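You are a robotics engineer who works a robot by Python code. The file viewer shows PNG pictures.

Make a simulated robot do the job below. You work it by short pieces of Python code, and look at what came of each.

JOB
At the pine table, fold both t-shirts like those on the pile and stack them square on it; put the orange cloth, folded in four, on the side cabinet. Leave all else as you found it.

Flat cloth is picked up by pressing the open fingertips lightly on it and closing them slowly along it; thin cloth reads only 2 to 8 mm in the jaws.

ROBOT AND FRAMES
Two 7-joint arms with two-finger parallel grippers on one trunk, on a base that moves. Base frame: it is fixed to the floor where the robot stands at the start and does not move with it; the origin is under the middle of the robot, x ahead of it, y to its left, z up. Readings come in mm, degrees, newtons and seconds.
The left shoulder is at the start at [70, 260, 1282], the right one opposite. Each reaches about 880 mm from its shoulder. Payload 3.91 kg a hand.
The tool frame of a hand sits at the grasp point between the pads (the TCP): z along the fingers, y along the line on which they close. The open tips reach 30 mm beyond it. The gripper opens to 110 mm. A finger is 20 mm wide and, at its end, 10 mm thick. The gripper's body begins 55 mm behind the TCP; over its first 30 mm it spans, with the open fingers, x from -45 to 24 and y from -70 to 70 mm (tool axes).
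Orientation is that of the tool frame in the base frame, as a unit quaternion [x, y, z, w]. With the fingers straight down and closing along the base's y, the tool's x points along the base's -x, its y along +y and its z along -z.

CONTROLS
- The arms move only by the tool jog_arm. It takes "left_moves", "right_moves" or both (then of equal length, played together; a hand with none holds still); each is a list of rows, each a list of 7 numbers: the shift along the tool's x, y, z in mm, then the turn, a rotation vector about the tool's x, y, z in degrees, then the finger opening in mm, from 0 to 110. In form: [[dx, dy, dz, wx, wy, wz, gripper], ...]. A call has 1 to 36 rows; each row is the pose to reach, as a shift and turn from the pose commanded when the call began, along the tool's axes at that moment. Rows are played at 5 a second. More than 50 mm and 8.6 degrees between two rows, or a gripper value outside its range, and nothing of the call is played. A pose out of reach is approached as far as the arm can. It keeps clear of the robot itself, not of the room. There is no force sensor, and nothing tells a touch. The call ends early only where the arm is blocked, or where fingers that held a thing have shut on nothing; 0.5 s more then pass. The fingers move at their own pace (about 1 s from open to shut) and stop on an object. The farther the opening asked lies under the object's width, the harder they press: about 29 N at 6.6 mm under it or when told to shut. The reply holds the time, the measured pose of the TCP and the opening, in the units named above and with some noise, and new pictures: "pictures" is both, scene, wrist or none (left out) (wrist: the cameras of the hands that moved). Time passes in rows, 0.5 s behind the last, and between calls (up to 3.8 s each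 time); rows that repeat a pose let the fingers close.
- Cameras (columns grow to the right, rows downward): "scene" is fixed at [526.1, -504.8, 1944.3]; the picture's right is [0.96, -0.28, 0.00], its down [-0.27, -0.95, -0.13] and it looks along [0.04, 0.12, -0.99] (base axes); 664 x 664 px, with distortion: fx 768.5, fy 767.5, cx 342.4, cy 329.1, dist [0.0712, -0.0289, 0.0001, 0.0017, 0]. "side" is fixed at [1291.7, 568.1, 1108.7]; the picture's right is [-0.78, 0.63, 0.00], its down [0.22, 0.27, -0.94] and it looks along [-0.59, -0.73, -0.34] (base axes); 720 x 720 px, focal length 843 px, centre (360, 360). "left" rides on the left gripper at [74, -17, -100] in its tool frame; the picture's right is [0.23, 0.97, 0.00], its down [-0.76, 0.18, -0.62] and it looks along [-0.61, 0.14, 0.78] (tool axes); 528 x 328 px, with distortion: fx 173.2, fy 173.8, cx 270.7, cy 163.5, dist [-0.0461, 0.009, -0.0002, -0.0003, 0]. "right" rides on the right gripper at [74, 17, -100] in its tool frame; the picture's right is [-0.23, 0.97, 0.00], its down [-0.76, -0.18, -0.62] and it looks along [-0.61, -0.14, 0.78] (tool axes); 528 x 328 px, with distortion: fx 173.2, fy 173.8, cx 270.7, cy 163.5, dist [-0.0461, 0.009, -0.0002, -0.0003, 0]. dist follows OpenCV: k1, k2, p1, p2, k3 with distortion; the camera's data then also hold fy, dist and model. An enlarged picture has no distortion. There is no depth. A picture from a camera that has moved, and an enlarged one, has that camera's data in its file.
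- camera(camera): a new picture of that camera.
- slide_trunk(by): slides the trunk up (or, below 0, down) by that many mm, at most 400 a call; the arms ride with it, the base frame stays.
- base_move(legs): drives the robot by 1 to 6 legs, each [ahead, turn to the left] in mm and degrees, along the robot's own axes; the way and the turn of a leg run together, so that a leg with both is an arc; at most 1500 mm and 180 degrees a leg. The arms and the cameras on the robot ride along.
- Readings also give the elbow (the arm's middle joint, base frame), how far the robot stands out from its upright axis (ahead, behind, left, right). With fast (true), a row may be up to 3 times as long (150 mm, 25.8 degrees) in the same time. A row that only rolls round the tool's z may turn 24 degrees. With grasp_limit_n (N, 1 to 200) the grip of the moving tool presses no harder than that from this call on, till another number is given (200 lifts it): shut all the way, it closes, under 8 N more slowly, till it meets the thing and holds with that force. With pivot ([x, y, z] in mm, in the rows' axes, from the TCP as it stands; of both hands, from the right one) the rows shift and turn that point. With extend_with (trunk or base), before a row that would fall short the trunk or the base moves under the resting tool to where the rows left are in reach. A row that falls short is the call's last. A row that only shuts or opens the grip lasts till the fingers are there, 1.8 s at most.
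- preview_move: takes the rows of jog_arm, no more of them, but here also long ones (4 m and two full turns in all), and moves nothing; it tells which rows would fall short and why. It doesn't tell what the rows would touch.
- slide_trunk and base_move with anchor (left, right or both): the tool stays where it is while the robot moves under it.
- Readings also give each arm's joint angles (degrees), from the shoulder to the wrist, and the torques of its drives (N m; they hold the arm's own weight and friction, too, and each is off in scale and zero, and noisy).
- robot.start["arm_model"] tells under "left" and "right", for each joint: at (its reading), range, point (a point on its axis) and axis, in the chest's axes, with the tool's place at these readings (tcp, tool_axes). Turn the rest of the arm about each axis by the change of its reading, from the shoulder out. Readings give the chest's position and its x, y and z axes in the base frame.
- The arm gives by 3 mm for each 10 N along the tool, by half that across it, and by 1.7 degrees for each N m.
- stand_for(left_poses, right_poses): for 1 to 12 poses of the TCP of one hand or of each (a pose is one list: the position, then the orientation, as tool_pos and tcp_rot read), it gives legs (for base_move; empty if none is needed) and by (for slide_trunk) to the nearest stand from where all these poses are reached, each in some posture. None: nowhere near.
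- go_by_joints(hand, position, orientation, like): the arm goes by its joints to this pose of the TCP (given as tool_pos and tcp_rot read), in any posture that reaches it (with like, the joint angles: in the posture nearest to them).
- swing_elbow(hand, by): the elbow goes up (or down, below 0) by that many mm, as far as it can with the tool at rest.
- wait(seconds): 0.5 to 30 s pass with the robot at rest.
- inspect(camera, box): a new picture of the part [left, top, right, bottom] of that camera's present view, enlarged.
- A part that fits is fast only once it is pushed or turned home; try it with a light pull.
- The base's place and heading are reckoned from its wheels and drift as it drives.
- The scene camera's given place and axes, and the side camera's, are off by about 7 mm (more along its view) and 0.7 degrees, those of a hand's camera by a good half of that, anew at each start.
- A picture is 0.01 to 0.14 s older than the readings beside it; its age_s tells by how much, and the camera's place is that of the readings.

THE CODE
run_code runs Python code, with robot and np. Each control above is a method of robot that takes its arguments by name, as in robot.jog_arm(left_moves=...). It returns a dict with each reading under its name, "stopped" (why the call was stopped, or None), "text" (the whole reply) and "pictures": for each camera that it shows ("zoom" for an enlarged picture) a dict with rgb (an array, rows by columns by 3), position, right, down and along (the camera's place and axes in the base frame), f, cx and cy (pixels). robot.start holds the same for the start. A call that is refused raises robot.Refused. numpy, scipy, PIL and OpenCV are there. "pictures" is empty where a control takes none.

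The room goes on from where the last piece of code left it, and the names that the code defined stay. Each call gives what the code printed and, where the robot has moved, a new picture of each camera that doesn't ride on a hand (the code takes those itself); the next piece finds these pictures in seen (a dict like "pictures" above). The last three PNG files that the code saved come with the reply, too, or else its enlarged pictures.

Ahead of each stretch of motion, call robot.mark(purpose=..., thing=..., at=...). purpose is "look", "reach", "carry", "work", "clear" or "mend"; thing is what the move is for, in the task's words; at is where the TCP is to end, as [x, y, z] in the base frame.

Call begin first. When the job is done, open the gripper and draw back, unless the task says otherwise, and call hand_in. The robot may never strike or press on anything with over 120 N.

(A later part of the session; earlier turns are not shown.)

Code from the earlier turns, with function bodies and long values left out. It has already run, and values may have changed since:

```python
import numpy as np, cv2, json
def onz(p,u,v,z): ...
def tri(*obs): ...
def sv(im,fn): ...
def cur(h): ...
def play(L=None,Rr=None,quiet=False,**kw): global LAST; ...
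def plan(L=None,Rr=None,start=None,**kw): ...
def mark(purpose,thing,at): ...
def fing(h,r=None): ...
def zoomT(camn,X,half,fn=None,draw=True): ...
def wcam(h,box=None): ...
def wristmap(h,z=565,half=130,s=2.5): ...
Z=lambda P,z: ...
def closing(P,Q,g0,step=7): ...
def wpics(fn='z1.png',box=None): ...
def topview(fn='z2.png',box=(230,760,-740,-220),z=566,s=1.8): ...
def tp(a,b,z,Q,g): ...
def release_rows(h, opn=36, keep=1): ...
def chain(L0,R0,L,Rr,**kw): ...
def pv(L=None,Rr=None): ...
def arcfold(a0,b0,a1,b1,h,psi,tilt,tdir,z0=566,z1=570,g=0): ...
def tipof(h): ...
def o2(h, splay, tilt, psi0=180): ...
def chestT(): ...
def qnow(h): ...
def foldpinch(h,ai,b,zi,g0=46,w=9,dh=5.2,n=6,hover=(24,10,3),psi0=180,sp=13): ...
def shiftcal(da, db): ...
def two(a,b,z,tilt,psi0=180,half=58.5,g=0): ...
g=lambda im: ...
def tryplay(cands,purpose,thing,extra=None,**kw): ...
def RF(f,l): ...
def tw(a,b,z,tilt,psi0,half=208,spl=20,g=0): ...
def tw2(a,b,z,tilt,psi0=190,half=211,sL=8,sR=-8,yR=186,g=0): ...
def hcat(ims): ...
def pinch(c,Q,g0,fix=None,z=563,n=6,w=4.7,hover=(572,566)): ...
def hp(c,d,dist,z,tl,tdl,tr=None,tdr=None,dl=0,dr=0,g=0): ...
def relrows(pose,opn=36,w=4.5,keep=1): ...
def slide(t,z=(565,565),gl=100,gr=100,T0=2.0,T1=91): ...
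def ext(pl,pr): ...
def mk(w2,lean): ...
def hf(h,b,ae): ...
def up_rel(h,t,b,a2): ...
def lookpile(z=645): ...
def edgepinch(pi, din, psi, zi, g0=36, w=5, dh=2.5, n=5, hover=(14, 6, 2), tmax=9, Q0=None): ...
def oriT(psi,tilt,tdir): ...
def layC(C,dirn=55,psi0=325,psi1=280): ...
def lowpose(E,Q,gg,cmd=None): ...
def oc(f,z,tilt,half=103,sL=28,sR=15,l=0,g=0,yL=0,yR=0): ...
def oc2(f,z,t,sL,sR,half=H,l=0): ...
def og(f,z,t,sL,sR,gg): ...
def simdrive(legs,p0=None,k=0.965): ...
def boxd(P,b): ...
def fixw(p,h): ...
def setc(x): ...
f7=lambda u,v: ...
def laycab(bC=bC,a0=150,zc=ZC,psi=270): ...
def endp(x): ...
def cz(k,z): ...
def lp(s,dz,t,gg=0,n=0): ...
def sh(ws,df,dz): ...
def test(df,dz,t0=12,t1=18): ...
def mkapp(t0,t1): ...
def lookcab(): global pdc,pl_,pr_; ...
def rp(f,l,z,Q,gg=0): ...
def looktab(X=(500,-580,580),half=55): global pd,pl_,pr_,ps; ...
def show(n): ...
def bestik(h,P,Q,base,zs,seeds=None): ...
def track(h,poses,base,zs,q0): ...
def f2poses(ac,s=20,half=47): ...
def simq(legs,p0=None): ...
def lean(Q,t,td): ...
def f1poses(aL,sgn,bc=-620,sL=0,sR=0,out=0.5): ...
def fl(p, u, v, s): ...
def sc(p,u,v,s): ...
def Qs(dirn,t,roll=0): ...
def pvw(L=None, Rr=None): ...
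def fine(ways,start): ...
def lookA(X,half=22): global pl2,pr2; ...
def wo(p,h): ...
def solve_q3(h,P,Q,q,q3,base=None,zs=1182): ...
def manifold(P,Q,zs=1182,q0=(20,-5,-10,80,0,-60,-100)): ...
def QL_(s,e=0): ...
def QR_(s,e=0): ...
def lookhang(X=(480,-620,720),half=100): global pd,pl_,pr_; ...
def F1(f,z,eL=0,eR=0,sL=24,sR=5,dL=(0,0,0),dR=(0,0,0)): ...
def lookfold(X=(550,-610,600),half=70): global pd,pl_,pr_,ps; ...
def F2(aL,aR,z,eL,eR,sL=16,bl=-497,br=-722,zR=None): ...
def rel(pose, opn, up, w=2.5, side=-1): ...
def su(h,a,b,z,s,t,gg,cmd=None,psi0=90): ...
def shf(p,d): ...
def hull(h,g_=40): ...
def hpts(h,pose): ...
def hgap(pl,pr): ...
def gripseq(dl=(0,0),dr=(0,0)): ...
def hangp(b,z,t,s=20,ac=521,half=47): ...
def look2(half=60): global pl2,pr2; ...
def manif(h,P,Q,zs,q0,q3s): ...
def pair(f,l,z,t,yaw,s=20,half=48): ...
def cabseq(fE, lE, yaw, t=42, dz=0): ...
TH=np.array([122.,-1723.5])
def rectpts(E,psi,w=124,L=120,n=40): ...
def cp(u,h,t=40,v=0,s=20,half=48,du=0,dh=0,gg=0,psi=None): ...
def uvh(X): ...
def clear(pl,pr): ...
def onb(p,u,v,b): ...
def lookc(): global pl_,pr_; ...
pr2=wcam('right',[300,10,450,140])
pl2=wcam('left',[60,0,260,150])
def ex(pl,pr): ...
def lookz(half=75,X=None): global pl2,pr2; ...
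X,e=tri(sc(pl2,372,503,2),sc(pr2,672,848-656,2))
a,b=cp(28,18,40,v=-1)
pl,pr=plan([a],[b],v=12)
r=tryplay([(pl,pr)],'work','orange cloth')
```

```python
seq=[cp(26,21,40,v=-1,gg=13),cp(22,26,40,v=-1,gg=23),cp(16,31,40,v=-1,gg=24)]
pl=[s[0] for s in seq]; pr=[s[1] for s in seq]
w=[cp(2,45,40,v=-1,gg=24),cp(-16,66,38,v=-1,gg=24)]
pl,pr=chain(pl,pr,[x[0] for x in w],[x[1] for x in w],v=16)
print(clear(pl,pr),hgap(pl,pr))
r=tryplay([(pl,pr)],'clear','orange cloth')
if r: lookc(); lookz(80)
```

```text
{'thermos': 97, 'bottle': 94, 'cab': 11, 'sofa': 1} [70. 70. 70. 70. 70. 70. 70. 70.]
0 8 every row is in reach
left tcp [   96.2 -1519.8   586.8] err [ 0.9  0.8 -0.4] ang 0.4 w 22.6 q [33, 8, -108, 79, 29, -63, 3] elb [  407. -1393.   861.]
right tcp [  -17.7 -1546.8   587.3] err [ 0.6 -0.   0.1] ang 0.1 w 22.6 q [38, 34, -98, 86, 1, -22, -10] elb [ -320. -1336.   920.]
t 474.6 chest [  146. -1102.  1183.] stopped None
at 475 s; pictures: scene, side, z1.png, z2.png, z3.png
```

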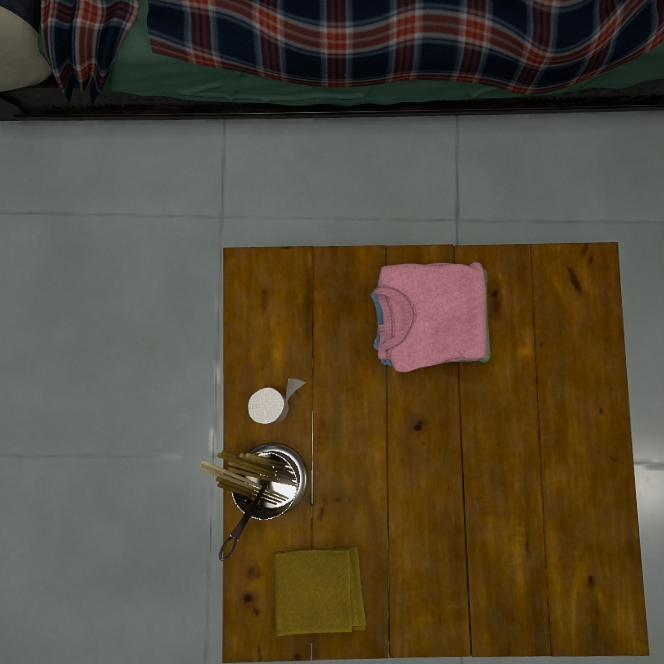

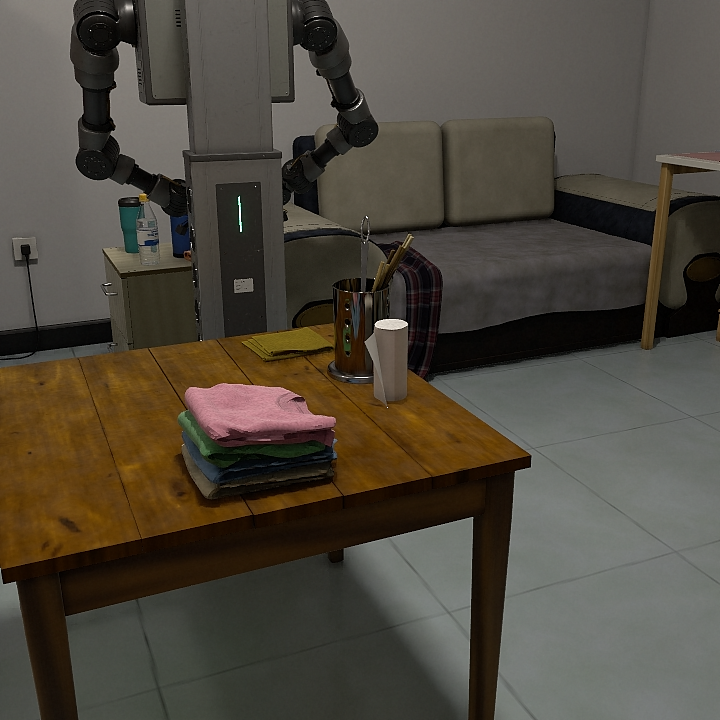

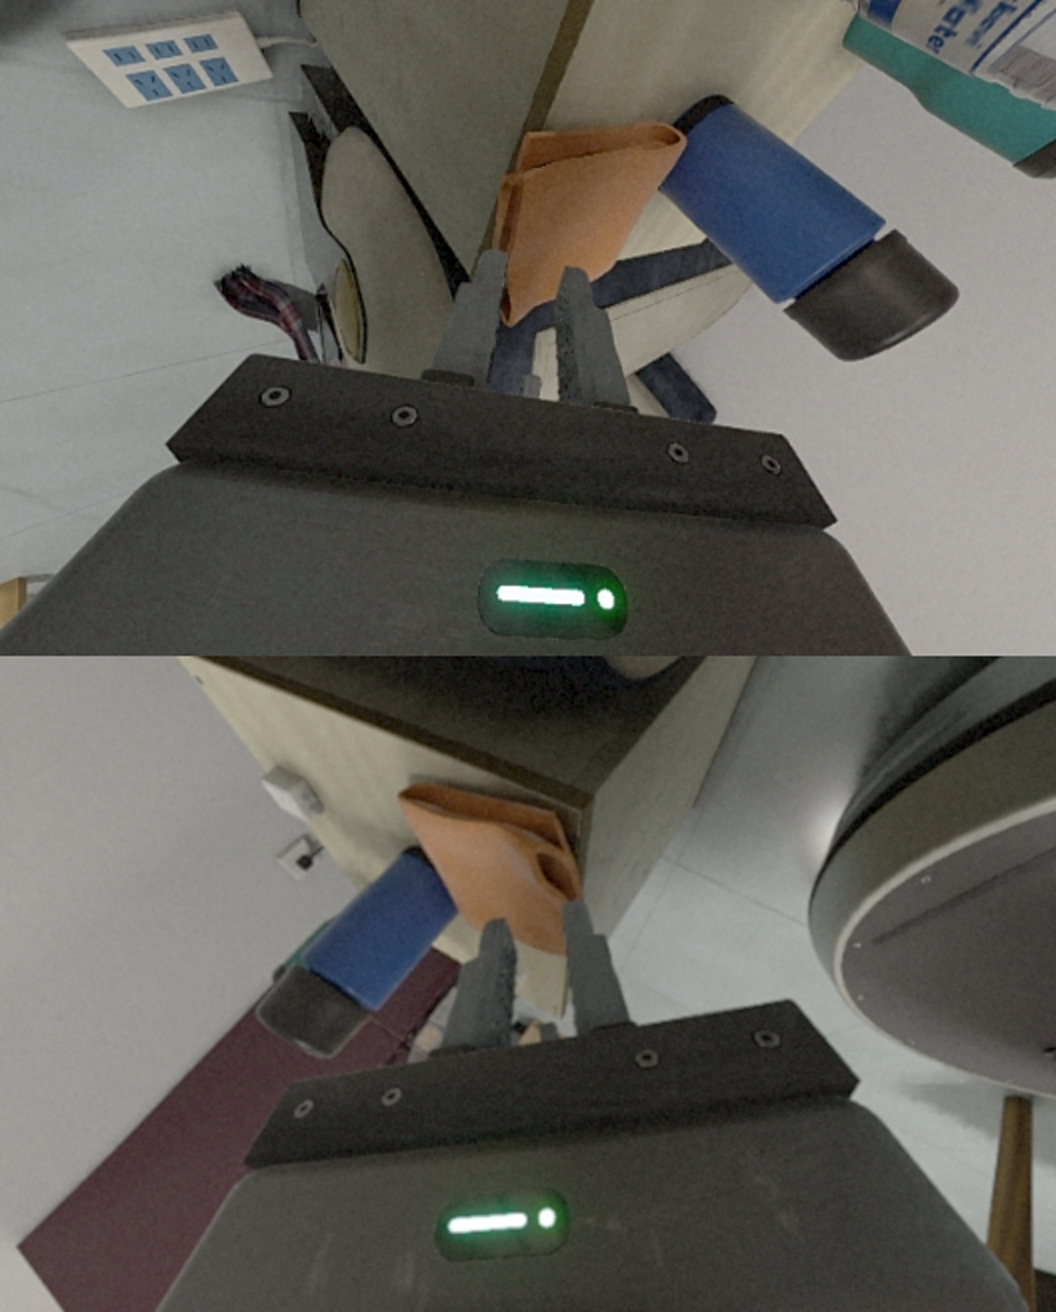

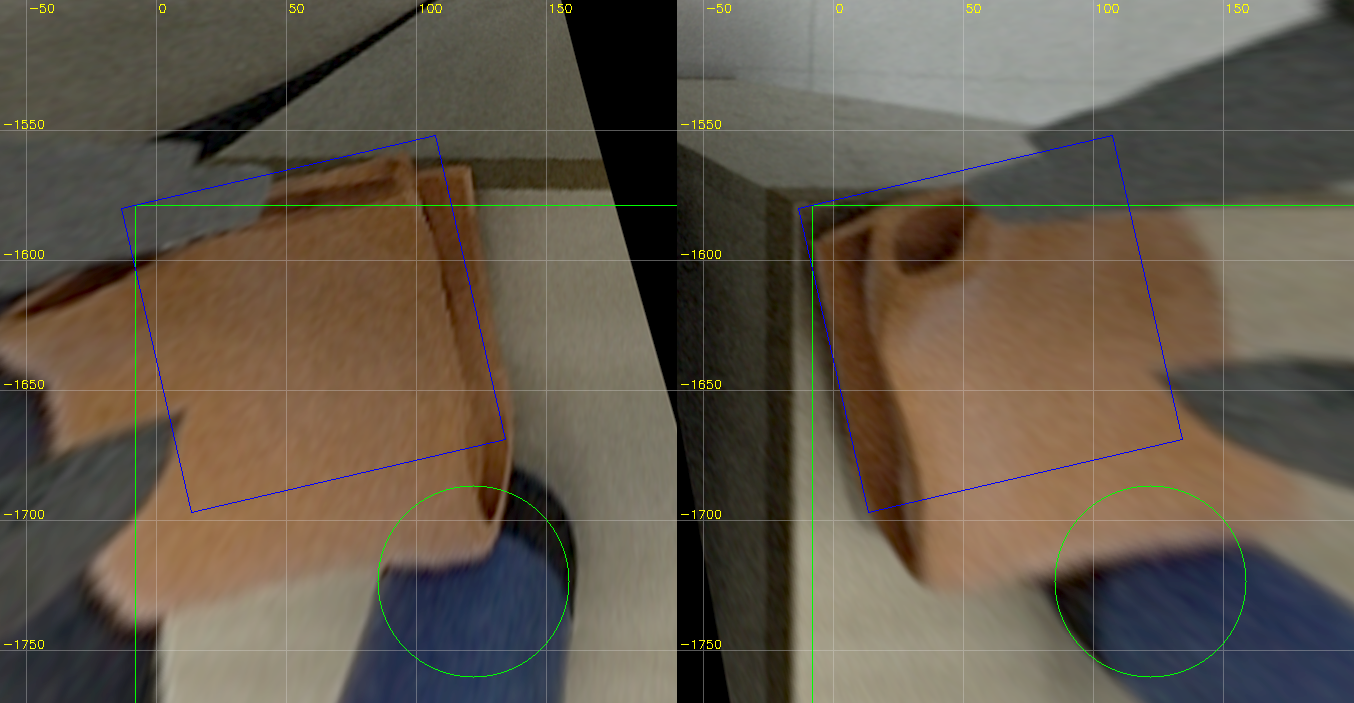

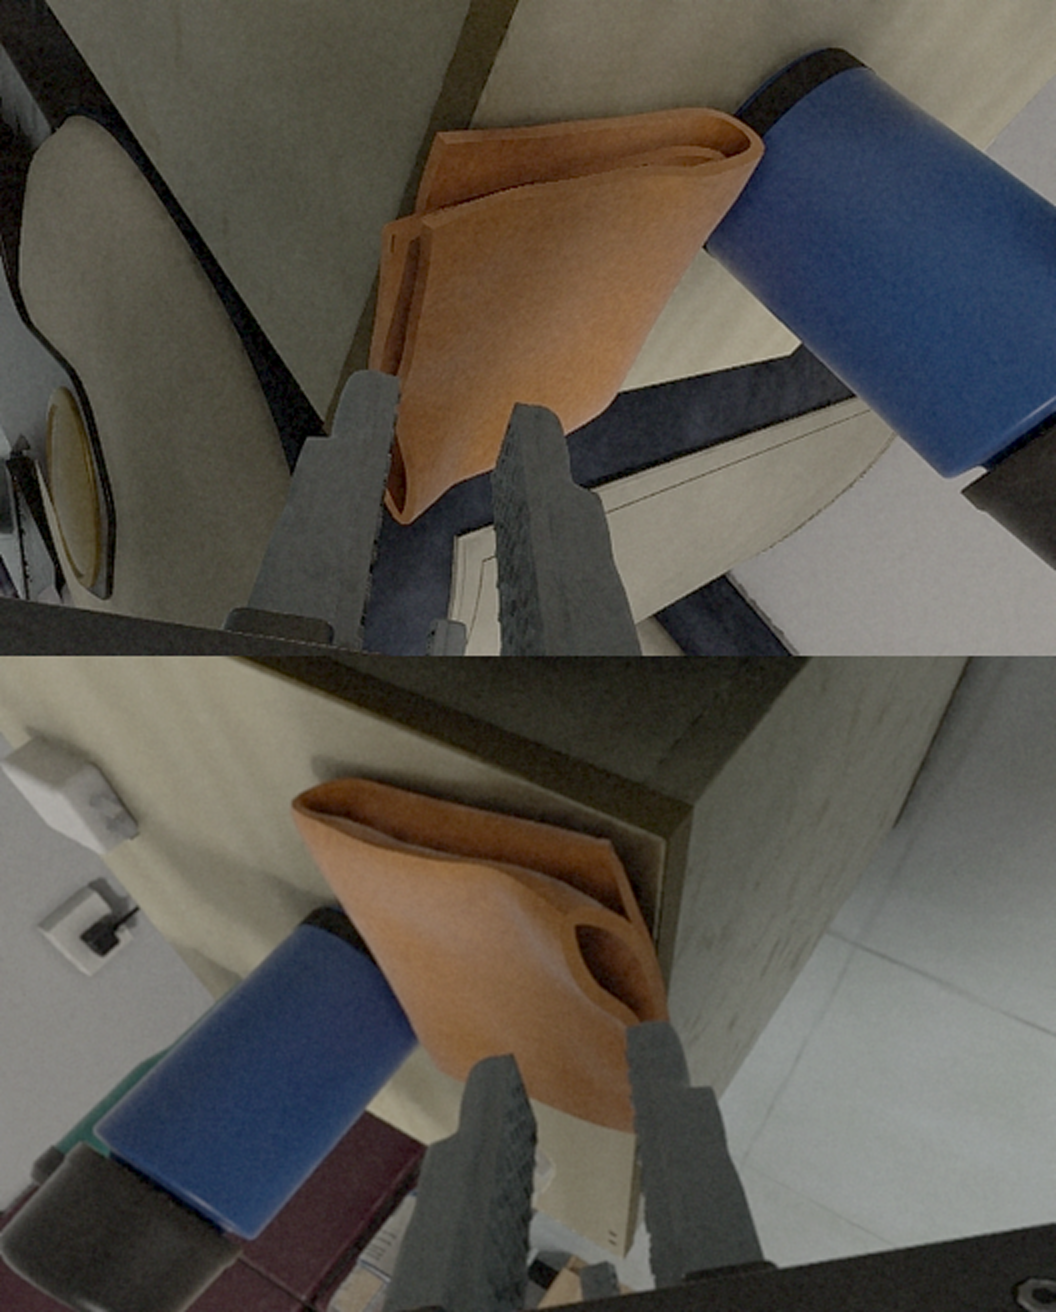

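```python
pa,a=zoomT('left',[5,-1590,515],45,draw=False); pb,b=zoomT('right',[5,-1590,515],45,draw=False); pa,pb=wo(pa,'left'),wo(pb,'right')
sv(cv2.resize(g(np.vstack([a,b])),None,fx=2,fy=2,interpolation=cv2.INTER_CUBIC),'z1.png')
pc,a=zoomT('left',[105,-1620,508],60,draw=False); pd,b=zoomT('right',[105,-1620,508],60,draw=False); pc,pd=wo(pc,'left'),wo(pd,'right')
sv(cv2.resize(g(np.vstack([a,b])),None,fx=2,fy=2,interpolation=cv2.INTER_CUBIC),'z2.png')
for nm,l,rr in (('tubetop',(403,520),(566,925-656)),('loopW',(610,405),(297,803-656)),('loopE',(762,150),(440,1070-656))):
    X,e=tri(sc(pl2,*l,2),sc(pr2,*rr,2)); print(nm,X,e,uvh(X))
```

```text
tubetop [   -7.7 -1587.3   530.8] [0.1, 0.1] [  8.4 -58.1  31.8]
loopW [   16.  -1702.1   516.5] [2.7, 2.7] [125.6 -60.8  17.5]
loopE [  135.9 -1672.8   520.5] [0.6, 0.6] [124.1  62.6  21.5]
at 475 s; pictures: z1.png, z2.png
```

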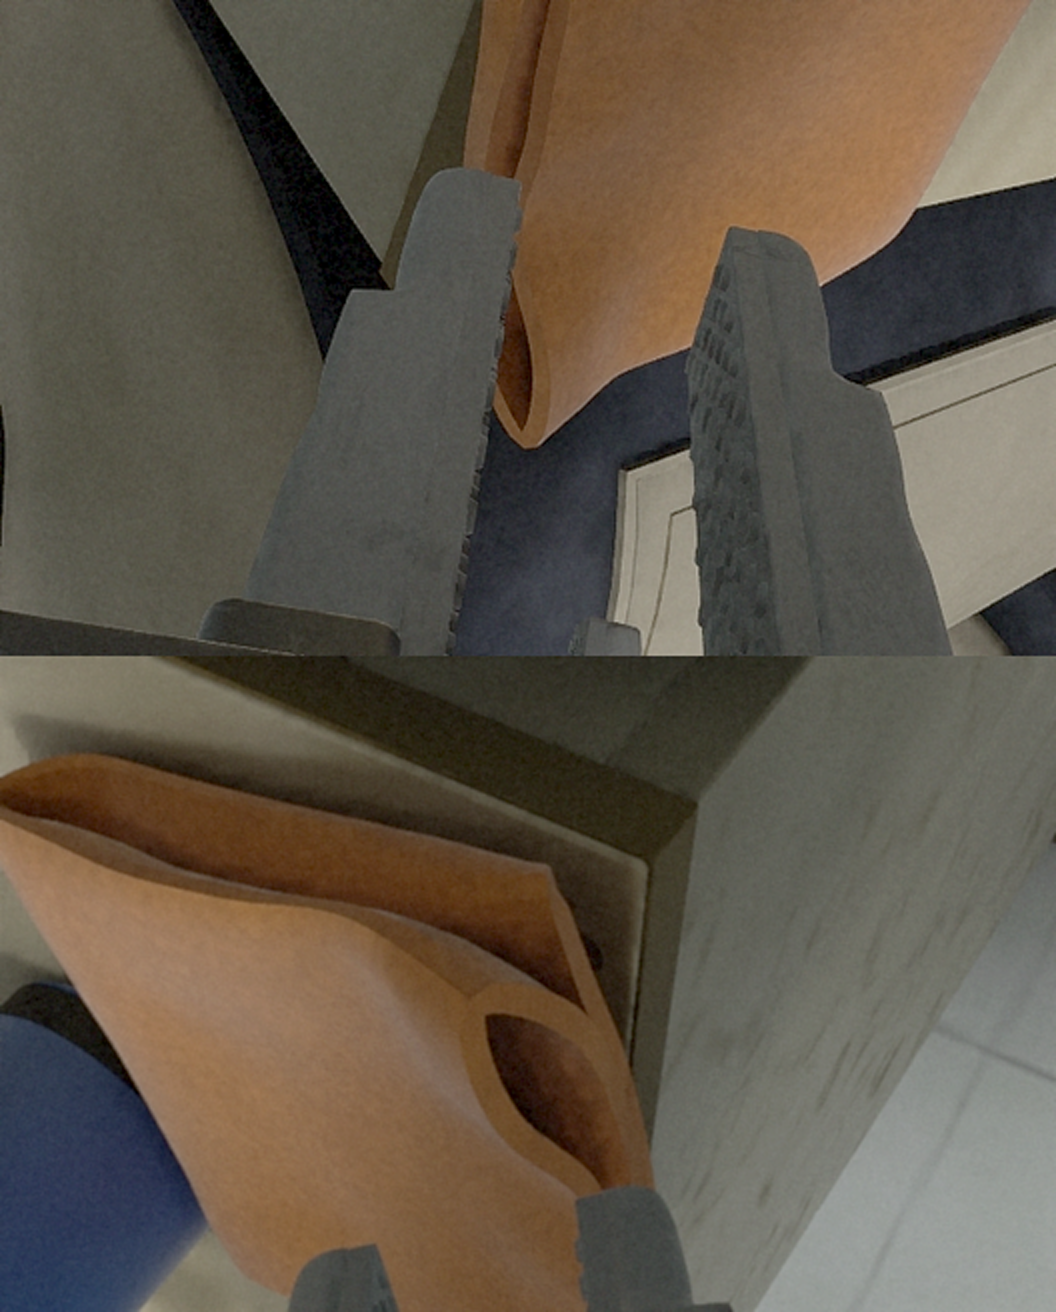

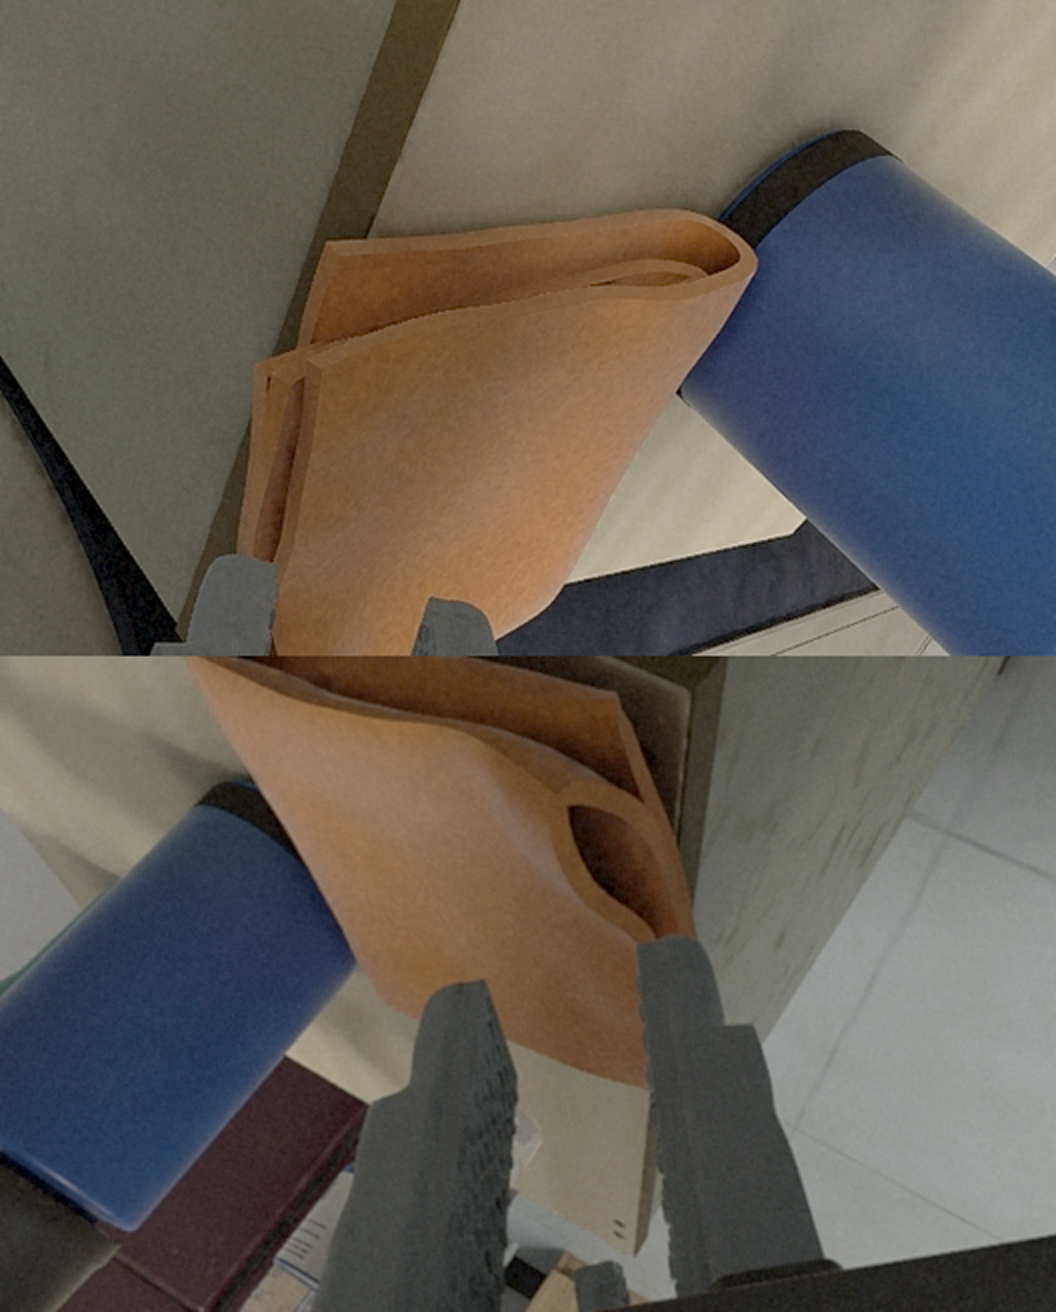

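```python
def rp(u,h,v,gg=4,t=40): return cp(u,h,t,v=v+48,gg=gg)[1]
ws=[rp(12,58,-50,6),rp(21,40,-51),rp(21,16.5,-51)]
_,pr=plan(None,ws,v=lambda s:20 if s<2 else 9)
pr=pr+[pr[-1]]
_,pr=chain(None,pr,None,[rp(20,40,-51),rp(-14,72,-49,20,38)],v=20)
print(len(pr),clear(None,pr),hgap([cur('left')],pr).min())
print(pv(None,pr))
print([np.round(uvh(p[0]+30*p[1][:,2])).tolist() for p in pr])
lo=min(pr,key=lambda p:p[0][2]); X=hpts('right',lo); print(uvh(X[X[:,2].argmin()]))
```

```text
13 {'thermos': 129, 'bottle': 209, 'cab': 10, 'sofa': 4} 70.0
every row is in reach
[[-7.0, -49.0, 65.0], [10.0, -50.0, 60.0], [20.0, -51.0, 46.0], [21.0, -51.0, 35.0], [21.0, -51.0, 27.0], [21.0, -51.0, 19.0], [21.0, -51.0, 16.0], [21.0, -51.0, 16.0], [21.0, -51.0, 26.0], [19.0, -51.0, 44.0], [6.0, -50.0, 57.0], [-9.0, -49.0, 68.0], [-14.0, -49.0, 72.0]]
[ 11.  -62.1   9.8]
at 475 s; pictures: scene, side
```

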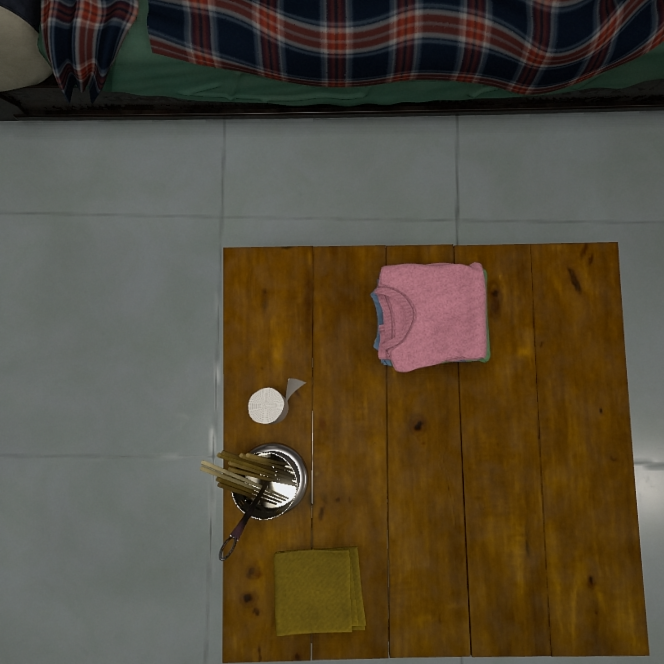

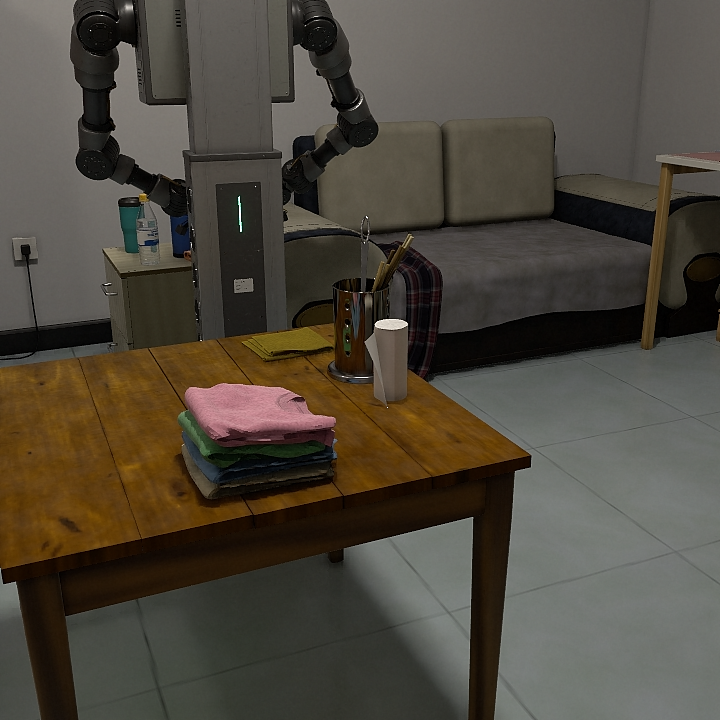

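```python
ws=[rp(15,58,-48,6),rp(24,40,-48),rp(24,15.5,-48)]
_,p1=plan(None,ws,v=lambda s:20 if s<2 else 9)
p1=p1+[p1[-1]]
_,p2=plan(None,[rp(23,40,-48),rp(-14,72,-49,20,38)],start={'right':p1[-1]},v=20)
print(clear(None,p1+p2),pv(None,p1+p2))
mark('work','orange cloth',p1[-1][0]); r=play(None,p1)
if not r['stopped']:
    lookz(80); import shutil; shutil.copy('z3.png','z1.png')
    mark('clear','orange cloth',p2[-1][0]); r=play(None,p2)
    lookz(80)
```

```text
{'thermos': 125, 'bottle': 205, 'cab': 9, 'sofa': 3} every row is in reach
left tcp [   95.8 -1519.8   587.4] err [0.5 0.8 0.2] ang 0.4 w 22.6 q [33, 8, -108, 79, 29, -63, 3] elb [  407. -1394.   861.]
right tcp [   -8.3 -1584.6   536.8] err [0.2 0.2 0.7] ang 0.2 w 3.9 q [37, 25, -98, 66, 4, -10, -10] elb [ -267. -1350.   895.]
t 476.8 chest [  146. -1102.  1183.] stopped None
left tcp [   95.9 -1519.9   587.4] err [0.6 0.7 0.2] ang 0.4 w 22.6 q [33, 8, -108, 79, 29, -63, 3] elb [  407. -1394.   861.]
right tcp [  -17.5 -1548.5   594.2] err [0.3 0.3 1. ] ang 0.1 w 19.9 q [40, 34, -99, 88, 1, -23, -8] elb [ -323. -1340.   925.]
t 478.2 chest [  146. -1102.  1183.] stopped None
at 478 s; pictures: scene, side, z1.png, z3.png
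```

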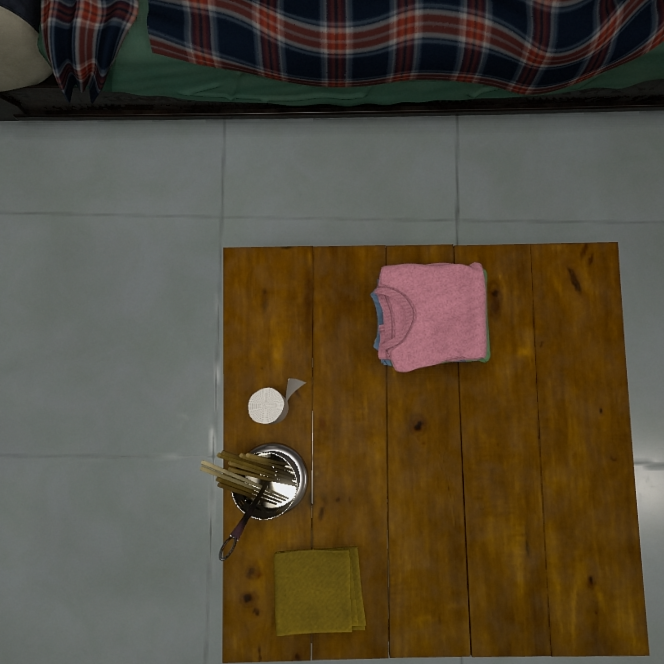

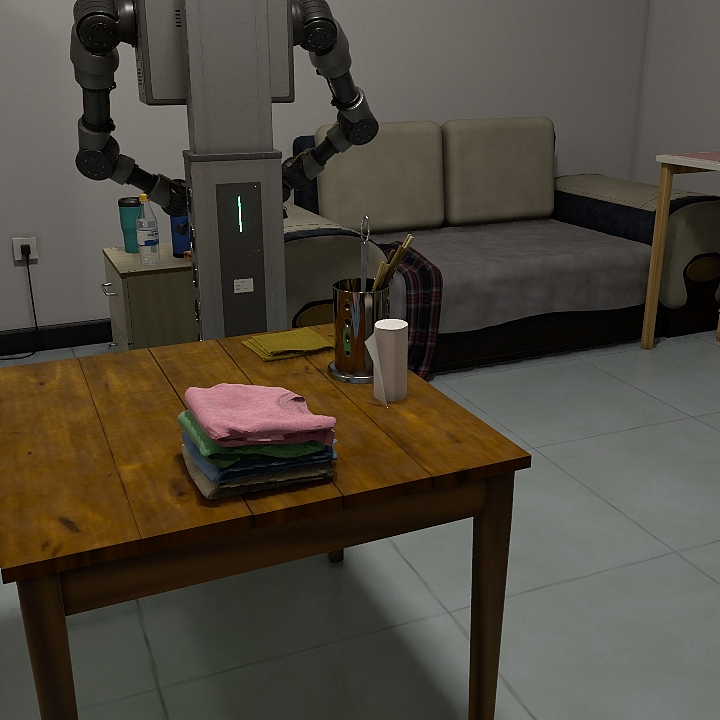

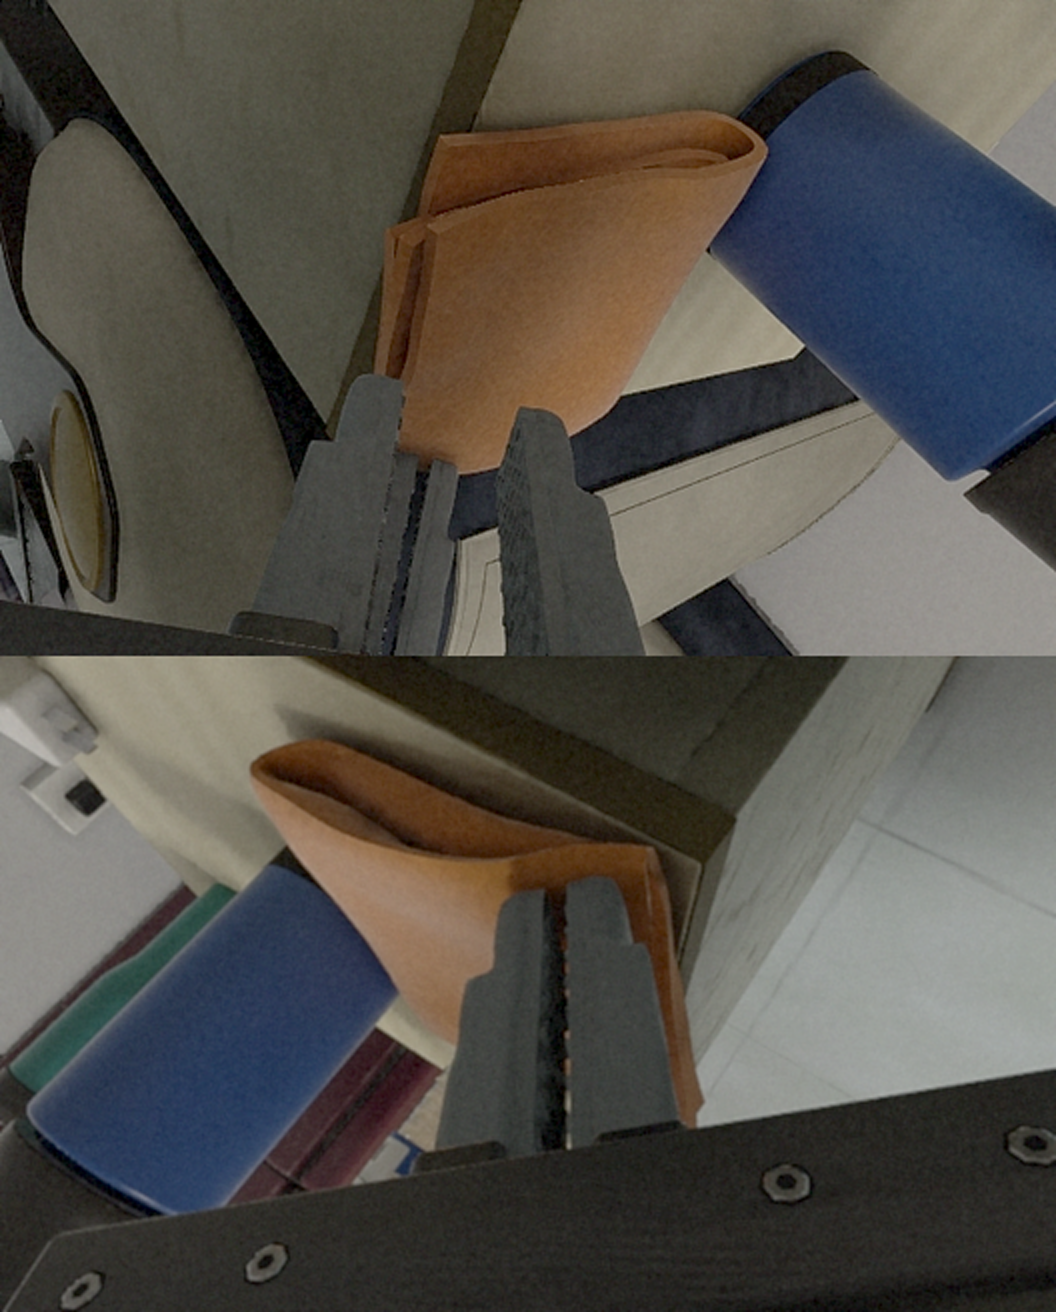

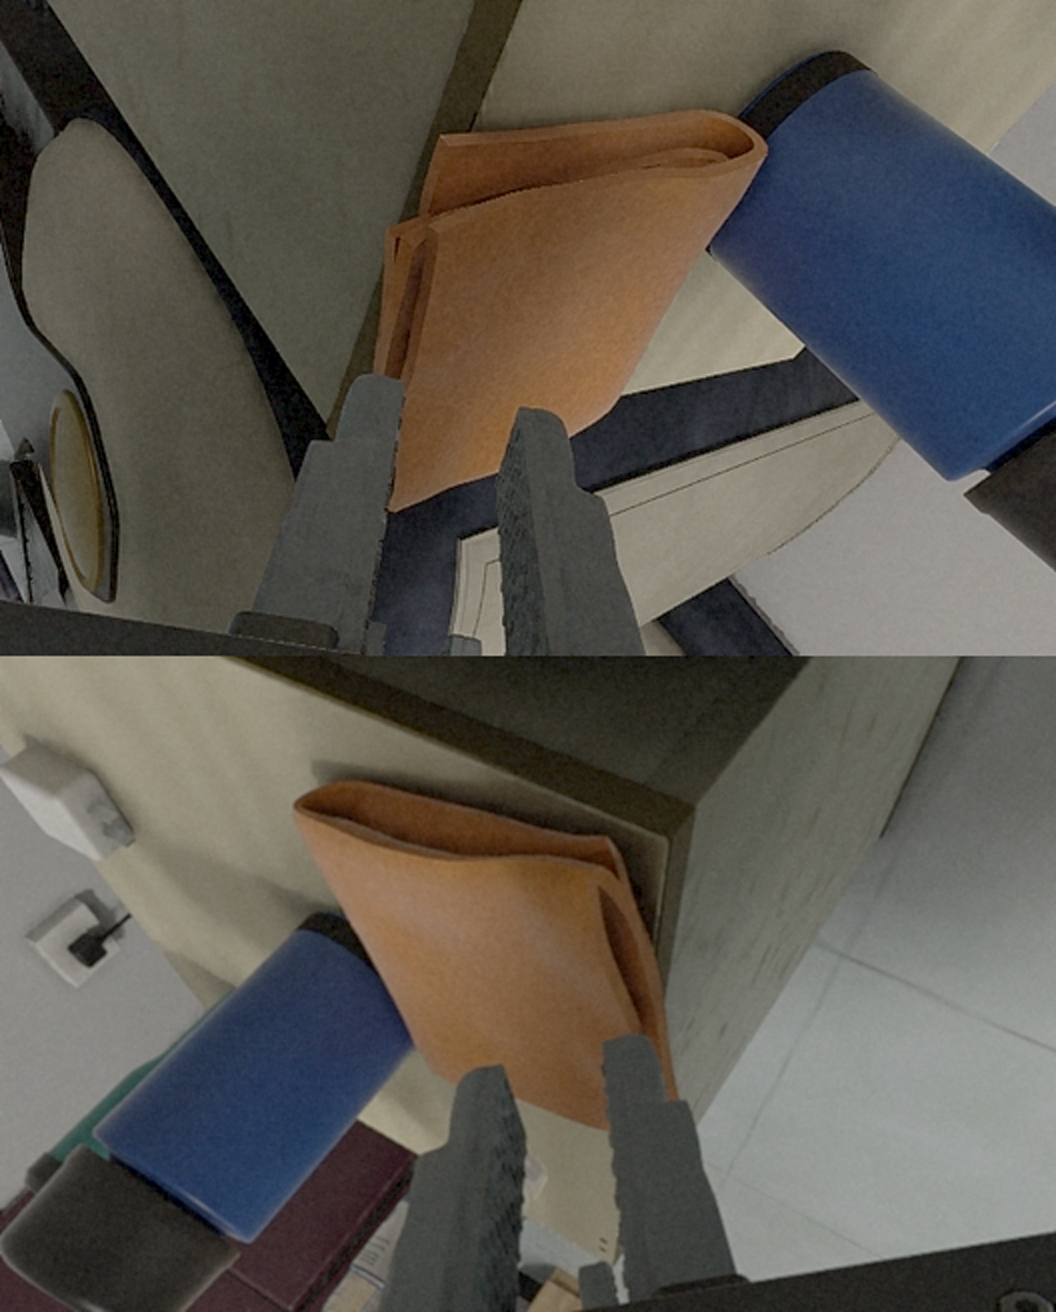

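```python
lookc()
Z=497
# cabinet edges as seen in the same pictures
print('NW',onz(*sc(pr2,667,838-656,2),Z).round(1),'W edge',onz(*sc(pr2,330,660-656,2),Z).round(1))
print('N edge (left cam)',[onz(*sc(pl2,*q,2),Z).round(1).tolist() for q in ((520,2),(475,128))], 'right cam',[onz(*sc(pr2,q[0],q[1]-656,2),Z).round(1).tolist() for q in ((660,950),(622,1255))])
for nm,q,z in (('A',(441,135),Z+3),('D',(386,229),Z+6),('top NE',(432,228),Z+13),('loopE',(766,150),Z+16),('foot E',(700,112),Z+3)):
    print(nm,onz(*sc(pl2,*q,2),z).round(1))
for nm,q,z in (('NW low',(610,838),Z+6),('NW top',(597,868),Z+17),('loopW',(296,805),Z+16),('footW',(350,783),Z+5)):
    print(nm,onz(*sc(pr2,q[0],q[1]-656,2),z).round(1))
print(tri(sc(pl2,393,511,2),sc(pr2,597,868-656,2)))
```

```text
NW [   -9.7 -1580.2   497. ] W edge [  -21.2 -1685.8   497. ]
N edge (left cam) [[147.9, -1577.8, 497.0], [120.1, -1579.1, 497.0]] right cam [[27.2, -1578.1, 497.0], [298.9, -1576.3, 497.0]]
A [  118.9 -1566.6   500. ]
D [   95.7 -1557.2   503. ]
top NE [  101.  -1565.2   510. ]
loopE [  132.9 -1688.9   513. ]
foot E [  134.9 -1662.4   500. ]
NW low [   -8.5 -1593.2   503. ]
NW top [   -8.9 -1590.3   514. ]
loopW [   17.9 -1703.8   513. ]
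footW [   11.4 -1687.8   502. ]
(array([  -14. , -1588.1,   520.3]), [1.5, 1.5])
at 478 s; pictures: z1.png, z2.png
```

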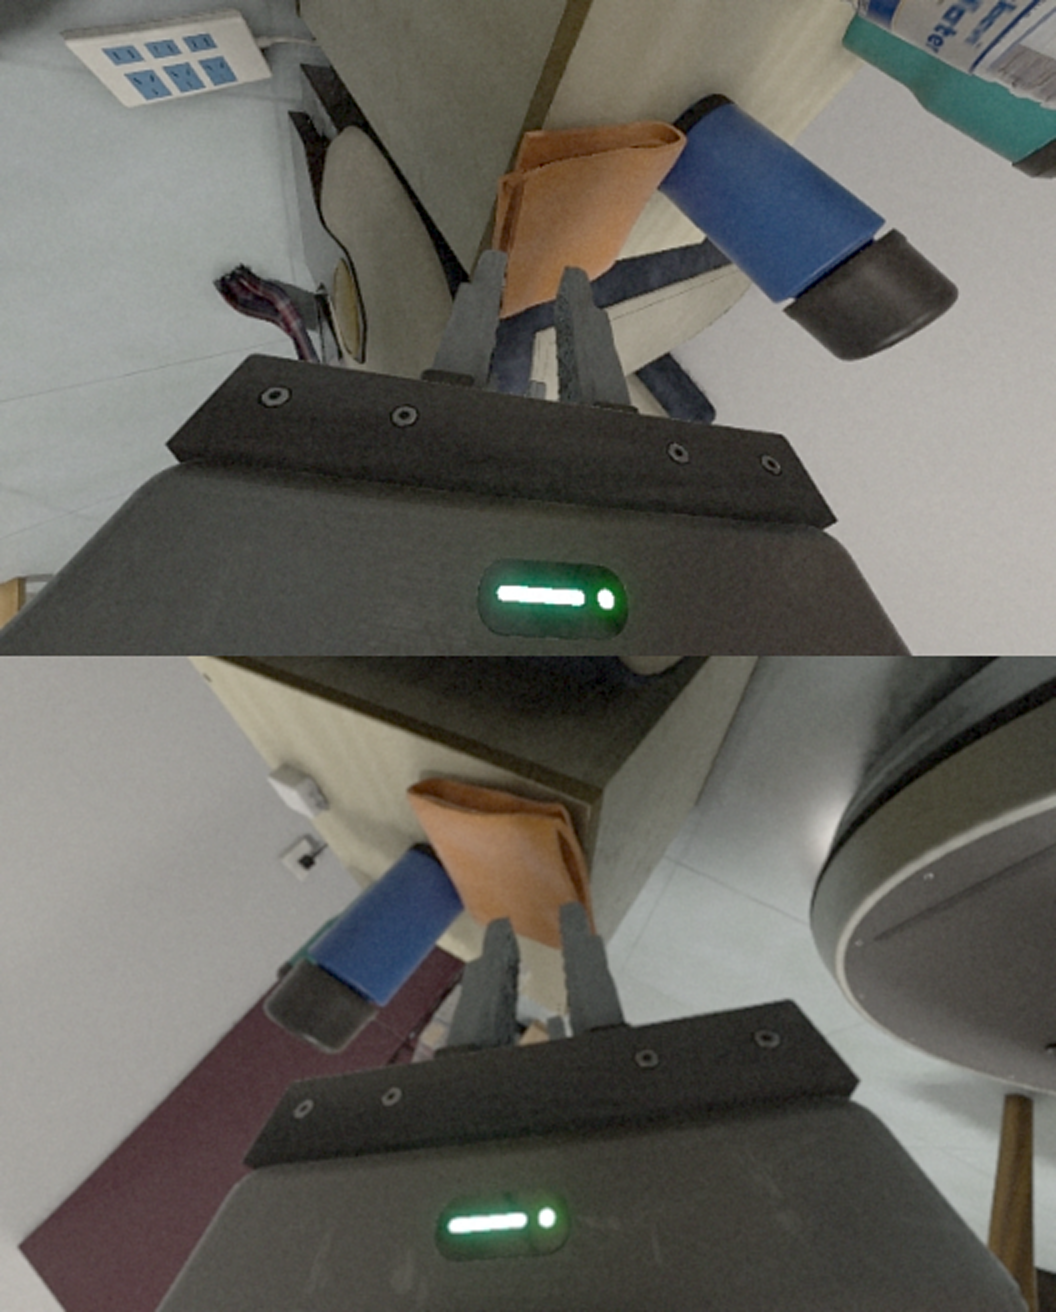

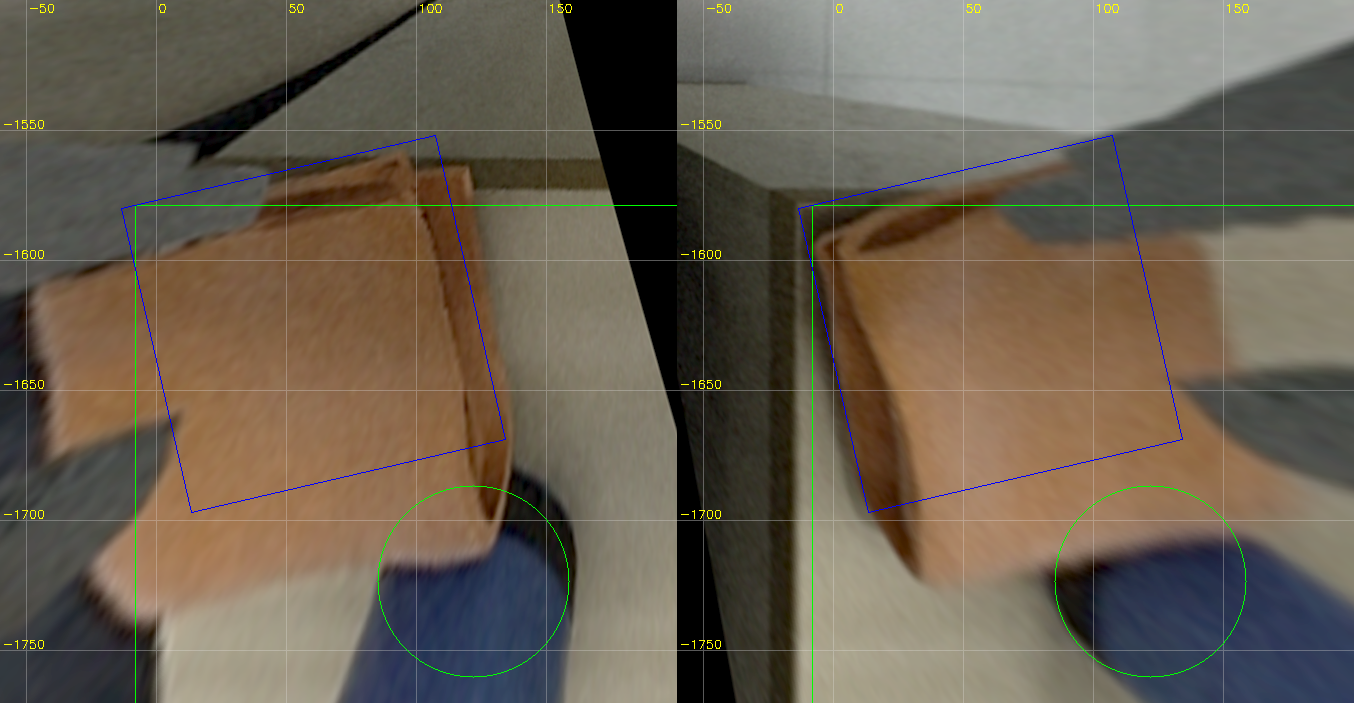

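```python
pc,a=zoomT('left',[128,-1680,508],35,draw=False); pd,b=zoomT('right',[40,-1695,508],45,draw=False); pc,pd=wo(pc,'left'),wo(pd,'right')
sv(cv2.resize(g(np.vstack([a,b])),None,fx=2,fy=2,interpolation=cv2.INTER_CUBIC),'z1.png')
print(pc['position'],pd['position'])
```

```text
[  185.88806387 -1445.96298962   632.08102848] [ -131.59700374 -1516.50137331   637.06963848]
at 478 s; pictures: z1.png
```

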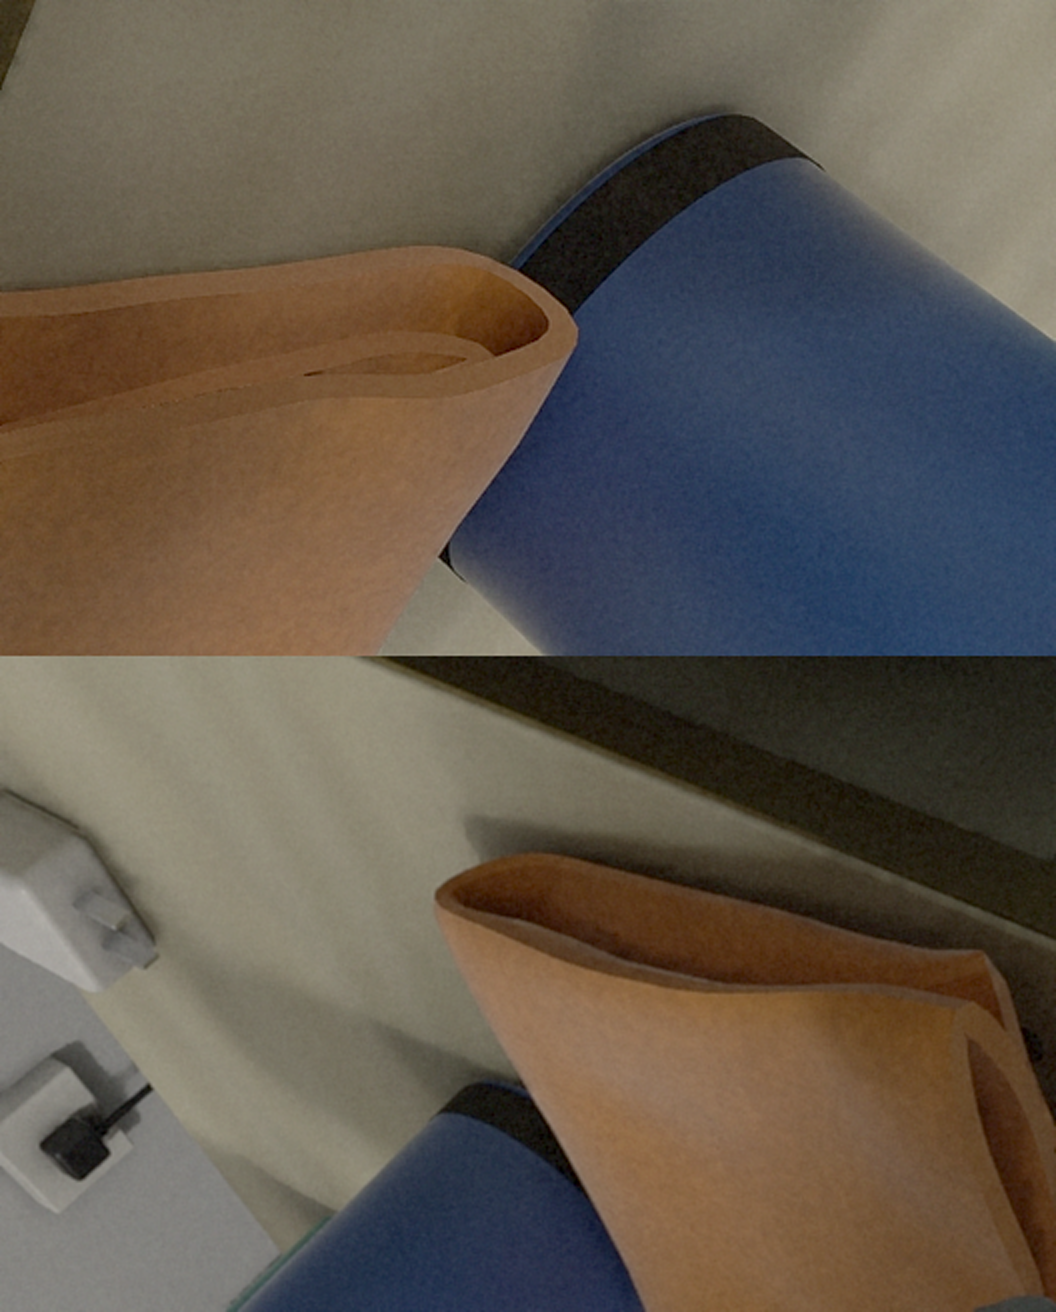

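```python
def lay_pts(N):
    # four layers as bilinear patches: NW, NE, SE, SW
    Ls=[[(-9,-1593),(119,-1566.6),(137,-1676),(17,-1703)],[(-9,-1593),(95,-1559),(122,-1669),(17,-1701)],[(-9,-1589),(96,-1561),(122,-1669),(17,-1701)],[(-9,-1591),(101,-1566),(137,-1676),(17,-1703)]]
    m=(N+1)//2; s,t=np.meshgrid(np.linspace(0,1,m),np.linspace(0,1,m)); out=[]
    for k,q in enumerate(np.array(Ls,float)):
        P=((1-s)*(1-t))[...,None]*q[0]+(s*(1-t))[...,None]*q[1]+(s*t)[...,None]*q[2]+((1-s)*t)[...,None]*q[3]
        if k in(1,2): P=P[:,1:]
        if k in(2,3): P=P[:-1]
        out.append(P.reshape(-1,2))
    return np.vstack(out)
PP=lay_pts(17); PQ=lay_pts(13); NWc=np.array([-9,-1592.]); edge=np.linspace([17,-1703],[137,-1676],40)
def mv(P,th,dx,dy):
    c,s=np.cos(np.radians(th)),np.sin(np.radians(th)); return (P-NWc)@np.array([[c,s],[-s,c]])+NWc+[dx,dy]
def ev(th,dx,dy):
    o=[]
    for P in (PP,PQ):
        X=mv(P,th,dx,dy); o.append(round(100*np.mean((X[:,0]<-10)|(X[:,1]>-1579)),1))
    E=mv(edge,th,dx,dy); return o,round(float((mv(PP,th,dx,dy)[:,1]+1579).max()),1),round(float(np.hypot(*(E-TH).T).min()-37),1)
print(len(PP),'now',ev(0,0,0))
for th in (-4,0,3,6,10,14):
    for gp in (-2,-6):
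        dy=next(d for d in np.arange(0,-50,-.5) if ev(th,0,d)[2]<=gp); print(th,dy,ev(th,0,dy))
```

```text
289 now ([np.float64(8.3), np.float64(9.5)], 20.0, 6.0)
-4 -1.0 ([np.float64(4.2), np.float64(5.3)], 11.7, -2.2)
-4 -5.0 ([np.float64(2.4), np.float64(3.0)], 7.7, -6.2)
0 -8.5 ([np.float64(3.5), np.float64(5.3)], 11.5, -2.2)
0 -12.5 ([np.float64(1.7), np.float64(3.0)], 7.5, -6.1)
3 -13.5 ([np.float64(3.5), np.float64(4.7)], 11.9, -2.0)
3 -18.0 ([np.float64(2.1), np.float64(3.0)], 7.4, -6.3)
6 -18.5 ([np.float64(3.5), np.float64(4.1)], 12.2, -2.0)
6 -23.0 ([np.float64(2.1), np.float64(3.0)], 7.7, -6.3)
10 -25.0 ([np.float64(2.8), np.float64(4.1)], 12.6, -2.2)
10 -29.5 ([np.float64(2.1), np.float64(2.4)], 8.1, -6.3)
14 -31.0 ([np.float64(3.1), np.float64(4.1)], 13.2, -2.3)
14 -35.0 ([np.float64(2.4), np.float64(2.4)], 9.2, -6.0)
at 478 s; pictures: none, as the robot has not moved
```

```python
def lp(u,h,v,gg=4,t=40): return cp(u,h,t,v=v-48,gg=gg)[0]
ws=[lp(28,50,24,5),lp(44,31,19),lp(45,14,19)]
p1,_=plan(ws,None,v=lambda s:22 if s<2 else 8)
p2,_=plan([lp(54.5,14,16.5)],None,start={'left':p1[-1]},v=4)
print(len(p1),len(p2),clear(p1+p2,None),hgap(p1+p2,[cur('right')]).min(),pv(p1+p2,None))
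X=hpts('left',p1[-1]); print(uvh(X[X[:,2].argmin()]))
c=clear(p1+p2,None)
if 'every row' in pv(p1+p2,None) and c['thermos']>30 and c['bottle']>30 and hgap(p1+p2,[cur('right')]).min()>25:
    mark('work','orange cloth',p2[-1][0]); r=play(p1+p2,None); lookz(80)
```

```text
7 4 {'thermos': 71, 'bottle': 94, 'cab': 7, 'sofa': 120} 45.0 every row is in reach
[35.  30.1  7.3]
left tcp [   81.  -1592.9   537.7] err [-0.3  2.5  3.1] ang 0.5 w 5.1 q [32, 0, -99, 52, 18, -44, 8] elb [  351. -1384.   858.]
right tcp [  -17.3 -1547.9   594.2] err [0.5 0.9 1. ] ang 0.2 w 19.9 q [40, 34, -99, 87, 1, -23, -8] elb [ -322. -1340.   925.]
t 480.7 chest [  146. -1101.  1183.] stopped None
at 481 s; pictures: scene, side, z3.png
```

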